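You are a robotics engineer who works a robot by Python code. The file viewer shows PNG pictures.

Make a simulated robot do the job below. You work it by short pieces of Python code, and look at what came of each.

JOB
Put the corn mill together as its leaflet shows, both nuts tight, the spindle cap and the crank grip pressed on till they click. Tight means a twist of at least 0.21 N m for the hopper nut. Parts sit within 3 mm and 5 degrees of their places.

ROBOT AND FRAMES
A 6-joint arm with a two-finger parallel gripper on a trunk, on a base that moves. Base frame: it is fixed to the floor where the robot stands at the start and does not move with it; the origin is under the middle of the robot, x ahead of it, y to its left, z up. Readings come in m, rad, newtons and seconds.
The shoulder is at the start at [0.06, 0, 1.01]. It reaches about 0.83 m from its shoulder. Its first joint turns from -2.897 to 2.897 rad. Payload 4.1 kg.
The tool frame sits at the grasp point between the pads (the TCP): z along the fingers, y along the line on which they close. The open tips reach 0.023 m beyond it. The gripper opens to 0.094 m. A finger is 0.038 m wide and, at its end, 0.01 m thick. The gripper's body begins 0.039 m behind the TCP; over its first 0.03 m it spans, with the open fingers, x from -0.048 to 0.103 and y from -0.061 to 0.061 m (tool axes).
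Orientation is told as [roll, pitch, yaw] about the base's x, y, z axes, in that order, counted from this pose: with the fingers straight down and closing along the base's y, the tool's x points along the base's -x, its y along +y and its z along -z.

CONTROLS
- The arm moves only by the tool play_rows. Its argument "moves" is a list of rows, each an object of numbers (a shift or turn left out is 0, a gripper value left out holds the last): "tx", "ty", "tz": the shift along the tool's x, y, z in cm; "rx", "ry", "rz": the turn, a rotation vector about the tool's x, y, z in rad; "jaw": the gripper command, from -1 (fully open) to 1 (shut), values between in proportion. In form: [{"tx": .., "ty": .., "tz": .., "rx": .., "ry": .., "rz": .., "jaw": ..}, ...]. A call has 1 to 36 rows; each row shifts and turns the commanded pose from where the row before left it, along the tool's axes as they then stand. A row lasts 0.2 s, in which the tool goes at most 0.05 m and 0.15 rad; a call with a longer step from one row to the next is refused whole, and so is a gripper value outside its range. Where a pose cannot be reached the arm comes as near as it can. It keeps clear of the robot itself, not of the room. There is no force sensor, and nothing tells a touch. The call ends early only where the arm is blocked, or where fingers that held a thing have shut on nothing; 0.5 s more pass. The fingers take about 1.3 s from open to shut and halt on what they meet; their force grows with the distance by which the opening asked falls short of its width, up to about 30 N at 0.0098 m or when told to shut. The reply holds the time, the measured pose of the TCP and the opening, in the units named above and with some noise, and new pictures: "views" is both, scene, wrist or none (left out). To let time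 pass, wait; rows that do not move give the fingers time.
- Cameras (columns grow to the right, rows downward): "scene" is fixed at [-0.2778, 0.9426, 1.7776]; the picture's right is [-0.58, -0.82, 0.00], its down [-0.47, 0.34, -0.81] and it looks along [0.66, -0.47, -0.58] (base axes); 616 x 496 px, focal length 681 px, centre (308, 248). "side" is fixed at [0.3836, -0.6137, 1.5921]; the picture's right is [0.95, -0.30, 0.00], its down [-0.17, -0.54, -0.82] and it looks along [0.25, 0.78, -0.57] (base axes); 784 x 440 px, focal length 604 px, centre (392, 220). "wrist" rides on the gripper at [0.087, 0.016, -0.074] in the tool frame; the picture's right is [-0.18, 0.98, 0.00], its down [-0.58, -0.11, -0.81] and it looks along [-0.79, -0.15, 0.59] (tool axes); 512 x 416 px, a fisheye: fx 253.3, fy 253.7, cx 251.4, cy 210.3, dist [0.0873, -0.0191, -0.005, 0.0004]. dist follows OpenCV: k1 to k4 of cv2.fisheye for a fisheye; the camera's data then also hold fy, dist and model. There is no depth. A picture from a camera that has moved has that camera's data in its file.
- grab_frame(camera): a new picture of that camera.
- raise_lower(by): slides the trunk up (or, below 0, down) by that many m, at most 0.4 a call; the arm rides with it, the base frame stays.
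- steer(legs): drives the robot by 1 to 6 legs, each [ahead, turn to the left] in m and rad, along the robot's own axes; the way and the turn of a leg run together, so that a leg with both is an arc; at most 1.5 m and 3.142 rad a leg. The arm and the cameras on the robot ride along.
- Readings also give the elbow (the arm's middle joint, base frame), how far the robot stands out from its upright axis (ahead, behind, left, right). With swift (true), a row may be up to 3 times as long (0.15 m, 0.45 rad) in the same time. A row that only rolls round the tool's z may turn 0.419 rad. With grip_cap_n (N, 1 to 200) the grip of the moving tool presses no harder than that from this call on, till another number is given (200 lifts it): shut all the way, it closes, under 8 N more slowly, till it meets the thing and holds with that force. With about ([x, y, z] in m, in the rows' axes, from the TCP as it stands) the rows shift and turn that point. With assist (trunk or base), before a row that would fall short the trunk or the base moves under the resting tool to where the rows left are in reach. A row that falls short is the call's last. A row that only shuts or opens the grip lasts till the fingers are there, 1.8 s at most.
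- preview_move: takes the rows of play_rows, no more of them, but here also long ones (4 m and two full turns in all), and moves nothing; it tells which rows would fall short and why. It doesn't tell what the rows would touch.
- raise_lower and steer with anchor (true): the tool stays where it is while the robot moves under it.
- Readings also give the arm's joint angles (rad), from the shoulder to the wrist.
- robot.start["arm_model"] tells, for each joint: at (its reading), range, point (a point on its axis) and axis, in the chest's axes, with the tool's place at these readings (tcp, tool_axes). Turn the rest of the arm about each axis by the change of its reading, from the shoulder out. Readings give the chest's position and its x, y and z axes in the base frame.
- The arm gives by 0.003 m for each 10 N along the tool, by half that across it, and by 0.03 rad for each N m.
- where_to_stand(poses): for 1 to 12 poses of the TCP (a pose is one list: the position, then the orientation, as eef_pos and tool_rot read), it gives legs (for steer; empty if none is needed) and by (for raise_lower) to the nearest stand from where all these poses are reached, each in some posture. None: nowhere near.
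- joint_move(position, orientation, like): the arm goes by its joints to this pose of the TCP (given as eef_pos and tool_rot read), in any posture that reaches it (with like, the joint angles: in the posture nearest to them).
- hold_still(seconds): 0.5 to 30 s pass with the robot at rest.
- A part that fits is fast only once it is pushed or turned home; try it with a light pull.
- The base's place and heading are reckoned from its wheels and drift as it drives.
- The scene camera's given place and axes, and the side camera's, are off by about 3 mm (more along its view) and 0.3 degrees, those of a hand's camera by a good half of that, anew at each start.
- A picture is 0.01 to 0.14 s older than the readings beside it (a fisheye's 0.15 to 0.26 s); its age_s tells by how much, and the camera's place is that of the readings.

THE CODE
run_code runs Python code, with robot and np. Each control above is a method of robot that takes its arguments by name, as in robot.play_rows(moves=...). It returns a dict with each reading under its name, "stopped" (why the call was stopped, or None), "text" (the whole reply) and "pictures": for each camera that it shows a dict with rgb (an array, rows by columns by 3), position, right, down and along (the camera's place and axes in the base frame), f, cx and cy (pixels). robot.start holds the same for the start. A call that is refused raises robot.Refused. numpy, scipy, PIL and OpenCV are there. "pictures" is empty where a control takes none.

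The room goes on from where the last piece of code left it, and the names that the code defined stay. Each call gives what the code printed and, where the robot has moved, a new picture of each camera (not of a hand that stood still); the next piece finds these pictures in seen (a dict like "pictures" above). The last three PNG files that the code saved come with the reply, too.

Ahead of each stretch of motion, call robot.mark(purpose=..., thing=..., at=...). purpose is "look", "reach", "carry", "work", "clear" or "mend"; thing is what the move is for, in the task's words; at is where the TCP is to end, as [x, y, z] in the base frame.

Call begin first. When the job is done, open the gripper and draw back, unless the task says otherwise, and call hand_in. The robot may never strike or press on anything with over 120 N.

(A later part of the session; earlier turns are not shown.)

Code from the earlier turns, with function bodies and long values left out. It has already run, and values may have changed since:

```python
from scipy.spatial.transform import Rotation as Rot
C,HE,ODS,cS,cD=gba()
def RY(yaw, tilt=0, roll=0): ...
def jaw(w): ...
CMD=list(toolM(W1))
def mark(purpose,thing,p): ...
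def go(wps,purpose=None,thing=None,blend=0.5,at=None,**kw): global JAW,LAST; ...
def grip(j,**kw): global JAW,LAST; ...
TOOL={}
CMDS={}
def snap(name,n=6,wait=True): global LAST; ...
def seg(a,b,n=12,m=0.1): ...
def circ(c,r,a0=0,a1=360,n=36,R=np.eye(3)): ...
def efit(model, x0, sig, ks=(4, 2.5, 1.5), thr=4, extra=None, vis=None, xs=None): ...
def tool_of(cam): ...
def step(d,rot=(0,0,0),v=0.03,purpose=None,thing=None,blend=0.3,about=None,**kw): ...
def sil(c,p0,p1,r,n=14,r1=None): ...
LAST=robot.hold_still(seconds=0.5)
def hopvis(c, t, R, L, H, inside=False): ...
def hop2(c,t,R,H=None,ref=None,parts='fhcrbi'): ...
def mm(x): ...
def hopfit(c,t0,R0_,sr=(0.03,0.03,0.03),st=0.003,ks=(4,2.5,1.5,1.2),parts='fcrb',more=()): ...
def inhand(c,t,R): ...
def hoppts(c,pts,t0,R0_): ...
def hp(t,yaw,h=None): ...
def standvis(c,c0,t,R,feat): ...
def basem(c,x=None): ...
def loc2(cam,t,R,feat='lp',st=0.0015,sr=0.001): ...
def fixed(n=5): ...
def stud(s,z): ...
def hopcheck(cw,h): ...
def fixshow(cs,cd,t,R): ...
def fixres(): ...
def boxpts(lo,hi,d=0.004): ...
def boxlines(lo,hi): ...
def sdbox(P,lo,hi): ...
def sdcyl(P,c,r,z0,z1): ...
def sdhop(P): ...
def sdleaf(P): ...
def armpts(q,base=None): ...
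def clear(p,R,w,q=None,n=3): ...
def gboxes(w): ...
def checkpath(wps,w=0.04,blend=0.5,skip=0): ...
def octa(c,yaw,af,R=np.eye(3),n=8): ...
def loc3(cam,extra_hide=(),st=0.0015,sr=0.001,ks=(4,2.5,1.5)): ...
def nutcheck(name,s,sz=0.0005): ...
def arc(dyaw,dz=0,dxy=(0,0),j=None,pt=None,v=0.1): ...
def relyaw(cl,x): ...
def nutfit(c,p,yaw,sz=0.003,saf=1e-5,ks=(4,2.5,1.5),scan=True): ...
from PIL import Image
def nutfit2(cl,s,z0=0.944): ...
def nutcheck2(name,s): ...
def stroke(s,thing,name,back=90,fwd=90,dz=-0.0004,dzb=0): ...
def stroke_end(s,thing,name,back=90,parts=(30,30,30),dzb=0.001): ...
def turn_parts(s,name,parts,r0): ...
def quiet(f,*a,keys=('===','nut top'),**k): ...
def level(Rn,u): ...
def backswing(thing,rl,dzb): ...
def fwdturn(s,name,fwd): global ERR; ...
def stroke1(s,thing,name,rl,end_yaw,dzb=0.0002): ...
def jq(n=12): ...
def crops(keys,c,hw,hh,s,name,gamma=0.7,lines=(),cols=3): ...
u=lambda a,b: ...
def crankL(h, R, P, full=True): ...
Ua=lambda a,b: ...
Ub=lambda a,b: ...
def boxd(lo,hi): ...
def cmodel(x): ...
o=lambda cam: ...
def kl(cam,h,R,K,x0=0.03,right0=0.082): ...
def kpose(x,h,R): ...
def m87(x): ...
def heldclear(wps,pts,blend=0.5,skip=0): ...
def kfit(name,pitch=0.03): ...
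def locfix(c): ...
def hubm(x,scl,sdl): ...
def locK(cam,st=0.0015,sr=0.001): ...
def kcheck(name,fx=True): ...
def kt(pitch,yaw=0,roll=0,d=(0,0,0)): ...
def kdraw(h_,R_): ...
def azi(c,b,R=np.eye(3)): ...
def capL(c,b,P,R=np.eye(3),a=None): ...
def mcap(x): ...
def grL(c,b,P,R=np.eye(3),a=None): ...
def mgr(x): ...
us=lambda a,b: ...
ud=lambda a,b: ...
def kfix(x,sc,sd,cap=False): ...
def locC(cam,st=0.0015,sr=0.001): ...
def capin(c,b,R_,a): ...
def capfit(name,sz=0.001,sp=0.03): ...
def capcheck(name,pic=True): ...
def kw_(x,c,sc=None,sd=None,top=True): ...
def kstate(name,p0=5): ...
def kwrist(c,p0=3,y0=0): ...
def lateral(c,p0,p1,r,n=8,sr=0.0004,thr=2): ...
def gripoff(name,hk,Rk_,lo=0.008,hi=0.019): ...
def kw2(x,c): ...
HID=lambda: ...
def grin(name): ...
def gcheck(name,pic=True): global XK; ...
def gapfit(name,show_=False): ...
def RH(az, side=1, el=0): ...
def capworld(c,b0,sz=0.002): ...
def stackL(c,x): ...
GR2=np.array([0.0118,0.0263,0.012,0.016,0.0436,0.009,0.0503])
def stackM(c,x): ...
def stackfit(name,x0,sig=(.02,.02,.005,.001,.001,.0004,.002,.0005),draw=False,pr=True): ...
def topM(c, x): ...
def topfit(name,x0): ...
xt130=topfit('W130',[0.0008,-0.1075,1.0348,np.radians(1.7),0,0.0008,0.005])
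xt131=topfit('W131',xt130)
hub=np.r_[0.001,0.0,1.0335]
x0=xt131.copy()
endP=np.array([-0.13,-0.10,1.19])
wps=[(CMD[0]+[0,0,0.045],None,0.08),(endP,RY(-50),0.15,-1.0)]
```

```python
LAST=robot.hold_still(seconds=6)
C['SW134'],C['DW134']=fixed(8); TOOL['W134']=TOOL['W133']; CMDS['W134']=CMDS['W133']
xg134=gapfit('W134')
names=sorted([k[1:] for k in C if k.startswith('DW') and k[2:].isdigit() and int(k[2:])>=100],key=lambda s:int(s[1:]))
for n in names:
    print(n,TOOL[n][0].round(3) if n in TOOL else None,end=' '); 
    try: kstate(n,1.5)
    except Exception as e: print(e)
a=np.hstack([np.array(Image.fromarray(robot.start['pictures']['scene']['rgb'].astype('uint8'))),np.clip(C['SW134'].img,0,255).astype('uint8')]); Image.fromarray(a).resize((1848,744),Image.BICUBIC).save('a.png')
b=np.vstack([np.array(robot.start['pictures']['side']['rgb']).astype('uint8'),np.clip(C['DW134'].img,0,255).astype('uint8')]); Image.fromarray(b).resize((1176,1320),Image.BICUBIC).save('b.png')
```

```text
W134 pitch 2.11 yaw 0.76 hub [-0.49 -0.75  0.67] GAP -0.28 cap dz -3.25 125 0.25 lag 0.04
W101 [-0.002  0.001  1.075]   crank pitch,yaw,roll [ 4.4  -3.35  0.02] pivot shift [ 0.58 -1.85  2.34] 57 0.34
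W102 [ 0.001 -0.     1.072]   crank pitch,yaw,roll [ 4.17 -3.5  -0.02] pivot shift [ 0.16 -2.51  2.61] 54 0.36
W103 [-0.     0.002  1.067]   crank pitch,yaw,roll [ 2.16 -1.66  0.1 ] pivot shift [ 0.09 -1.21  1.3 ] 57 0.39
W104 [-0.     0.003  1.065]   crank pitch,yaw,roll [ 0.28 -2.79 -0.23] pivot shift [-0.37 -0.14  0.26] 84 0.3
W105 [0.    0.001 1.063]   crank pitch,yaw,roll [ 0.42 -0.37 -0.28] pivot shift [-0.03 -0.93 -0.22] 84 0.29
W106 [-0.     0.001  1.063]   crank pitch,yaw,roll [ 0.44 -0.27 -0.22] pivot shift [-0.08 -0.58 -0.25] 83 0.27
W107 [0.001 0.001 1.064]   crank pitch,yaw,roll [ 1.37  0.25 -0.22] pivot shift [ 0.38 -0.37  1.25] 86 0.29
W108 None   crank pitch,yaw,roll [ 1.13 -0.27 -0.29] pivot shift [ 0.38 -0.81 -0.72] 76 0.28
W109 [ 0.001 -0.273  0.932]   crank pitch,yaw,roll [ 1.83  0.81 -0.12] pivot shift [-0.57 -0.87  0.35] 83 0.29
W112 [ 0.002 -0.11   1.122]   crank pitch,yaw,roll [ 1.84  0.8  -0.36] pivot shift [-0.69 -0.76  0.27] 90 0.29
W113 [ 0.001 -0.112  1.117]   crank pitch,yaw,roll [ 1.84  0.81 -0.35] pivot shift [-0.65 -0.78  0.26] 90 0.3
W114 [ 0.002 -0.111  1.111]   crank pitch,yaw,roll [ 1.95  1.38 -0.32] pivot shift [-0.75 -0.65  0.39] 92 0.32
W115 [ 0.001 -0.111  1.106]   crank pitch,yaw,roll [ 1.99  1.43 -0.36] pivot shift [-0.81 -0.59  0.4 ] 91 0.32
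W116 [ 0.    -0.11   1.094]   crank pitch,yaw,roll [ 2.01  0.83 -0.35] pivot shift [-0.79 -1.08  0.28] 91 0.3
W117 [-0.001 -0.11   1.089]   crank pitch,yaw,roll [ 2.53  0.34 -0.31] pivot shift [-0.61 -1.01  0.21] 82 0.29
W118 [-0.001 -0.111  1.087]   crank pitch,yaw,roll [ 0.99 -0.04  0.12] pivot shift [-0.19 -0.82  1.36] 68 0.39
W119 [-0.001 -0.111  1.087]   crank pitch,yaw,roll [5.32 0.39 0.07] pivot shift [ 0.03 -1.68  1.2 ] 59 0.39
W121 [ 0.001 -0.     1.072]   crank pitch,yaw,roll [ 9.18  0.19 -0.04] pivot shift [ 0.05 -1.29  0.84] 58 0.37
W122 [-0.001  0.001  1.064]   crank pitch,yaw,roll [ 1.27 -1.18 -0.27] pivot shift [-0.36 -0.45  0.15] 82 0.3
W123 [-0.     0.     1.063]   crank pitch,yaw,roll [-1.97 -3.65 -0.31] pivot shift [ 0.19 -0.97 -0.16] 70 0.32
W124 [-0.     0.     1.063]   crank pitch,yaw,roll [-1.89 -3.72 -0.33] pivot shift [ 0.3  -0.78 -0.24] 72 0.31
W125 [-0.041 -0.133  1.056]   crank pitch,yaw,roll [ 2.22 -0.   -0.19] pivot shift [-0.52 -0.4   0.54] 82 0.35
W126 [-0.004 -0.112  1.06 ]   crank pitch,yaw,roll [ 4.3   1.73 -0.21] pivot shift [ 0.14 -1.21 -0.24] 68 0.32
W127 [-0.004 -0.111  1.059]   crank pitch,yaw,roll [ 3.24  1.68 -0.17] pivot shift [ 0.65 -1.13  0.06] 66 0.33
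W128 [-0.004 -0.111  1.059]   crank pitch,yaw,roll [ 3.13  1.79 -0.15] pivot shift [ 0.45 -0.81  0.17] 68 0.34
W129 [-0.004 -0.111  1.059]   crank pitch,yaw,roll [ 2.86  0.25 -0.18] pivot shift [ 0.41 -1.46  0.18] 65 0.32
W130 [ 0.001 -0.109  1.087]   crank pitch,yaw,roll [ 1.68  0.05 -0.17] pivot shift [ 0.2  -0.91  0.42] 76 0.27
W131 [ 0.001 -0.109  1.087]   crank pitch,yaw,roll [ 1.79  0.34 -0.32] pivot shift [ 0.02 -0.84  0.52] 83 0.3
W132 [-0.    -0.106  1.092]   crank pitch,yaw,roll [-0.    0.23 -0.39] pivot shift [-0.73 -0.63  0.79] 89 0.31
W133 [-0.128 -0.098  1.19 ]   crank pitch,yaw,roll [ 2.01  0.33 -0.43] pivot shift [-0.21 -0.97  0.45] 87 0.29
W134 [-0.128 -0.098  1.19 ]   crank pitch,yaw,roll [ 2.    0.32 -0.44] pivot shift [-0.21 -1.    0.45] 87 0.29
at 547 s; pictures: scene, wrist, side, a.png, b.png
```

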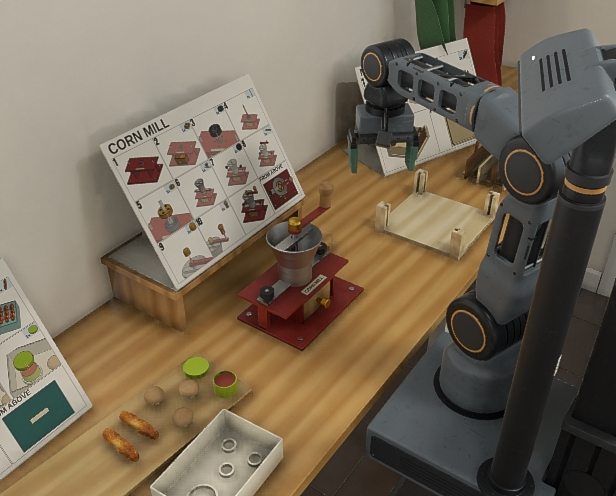

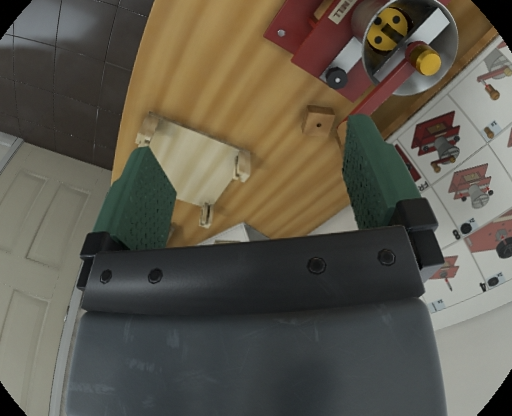

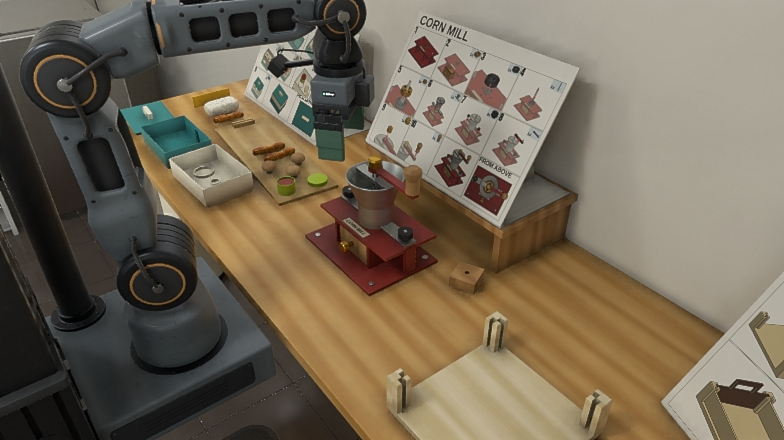

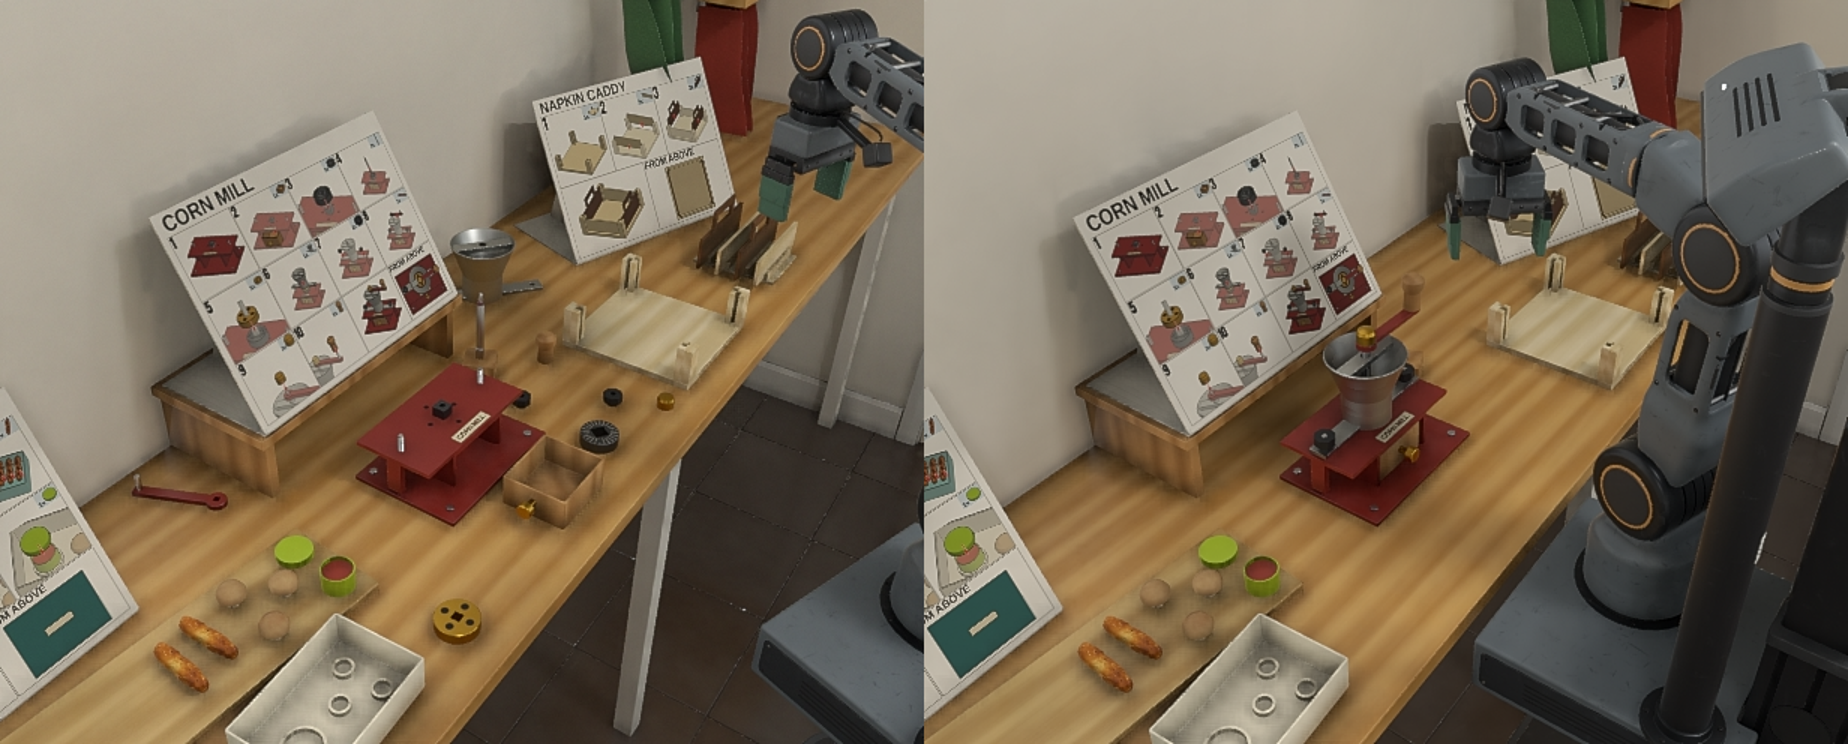

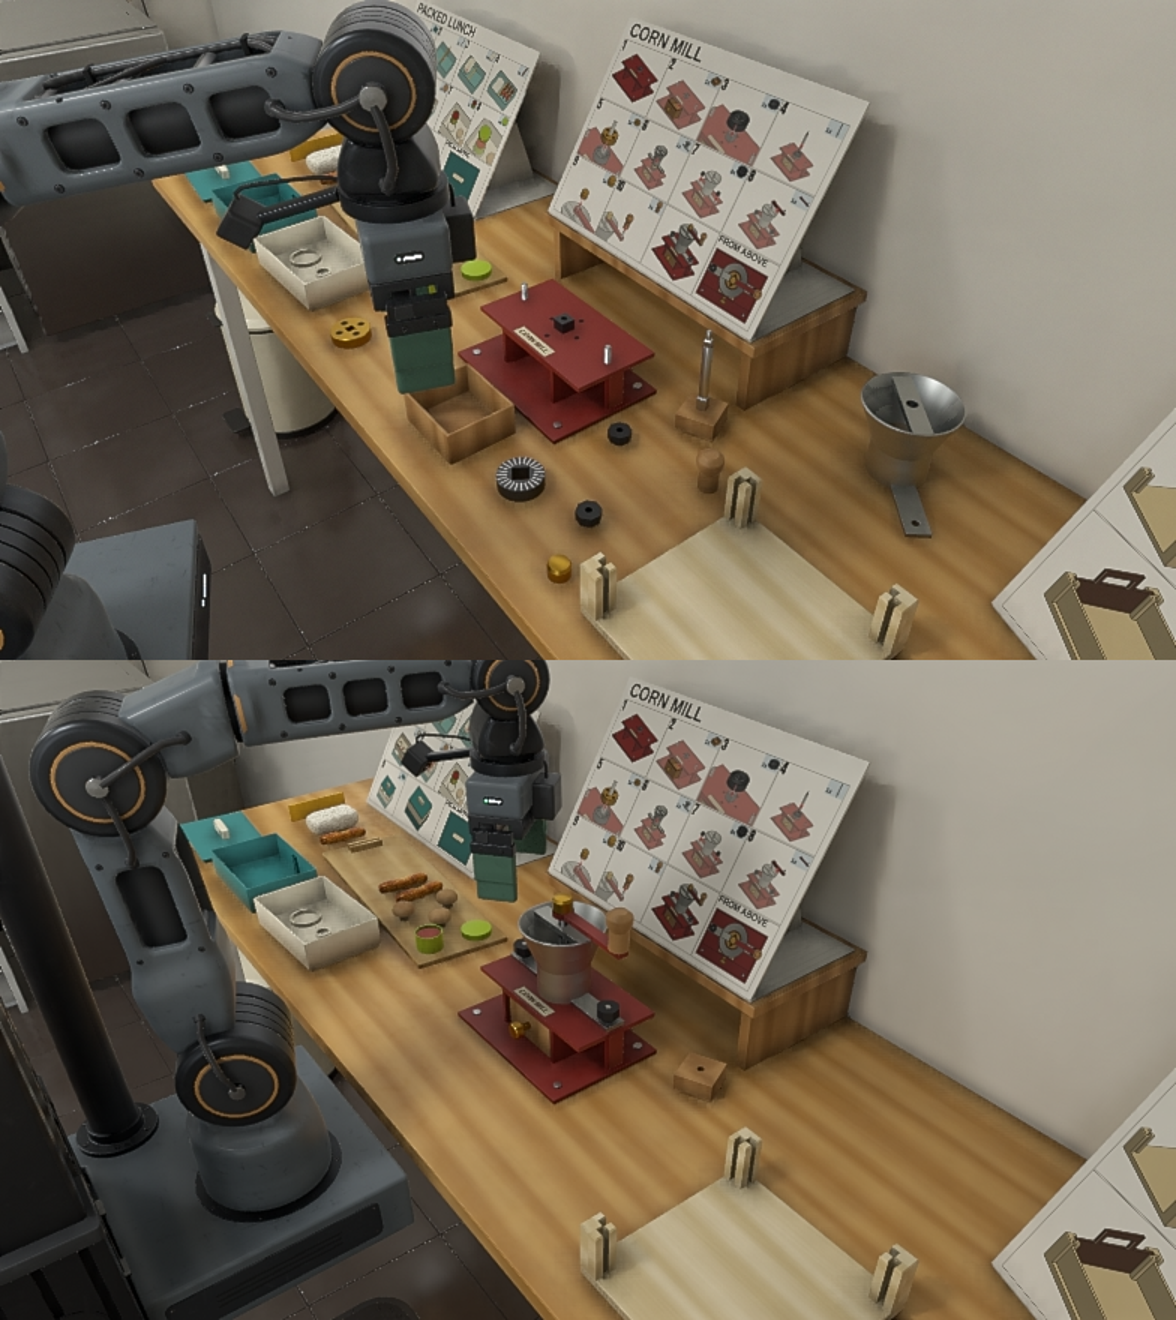

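Request:
hand_in()

```text
Handed in.
```

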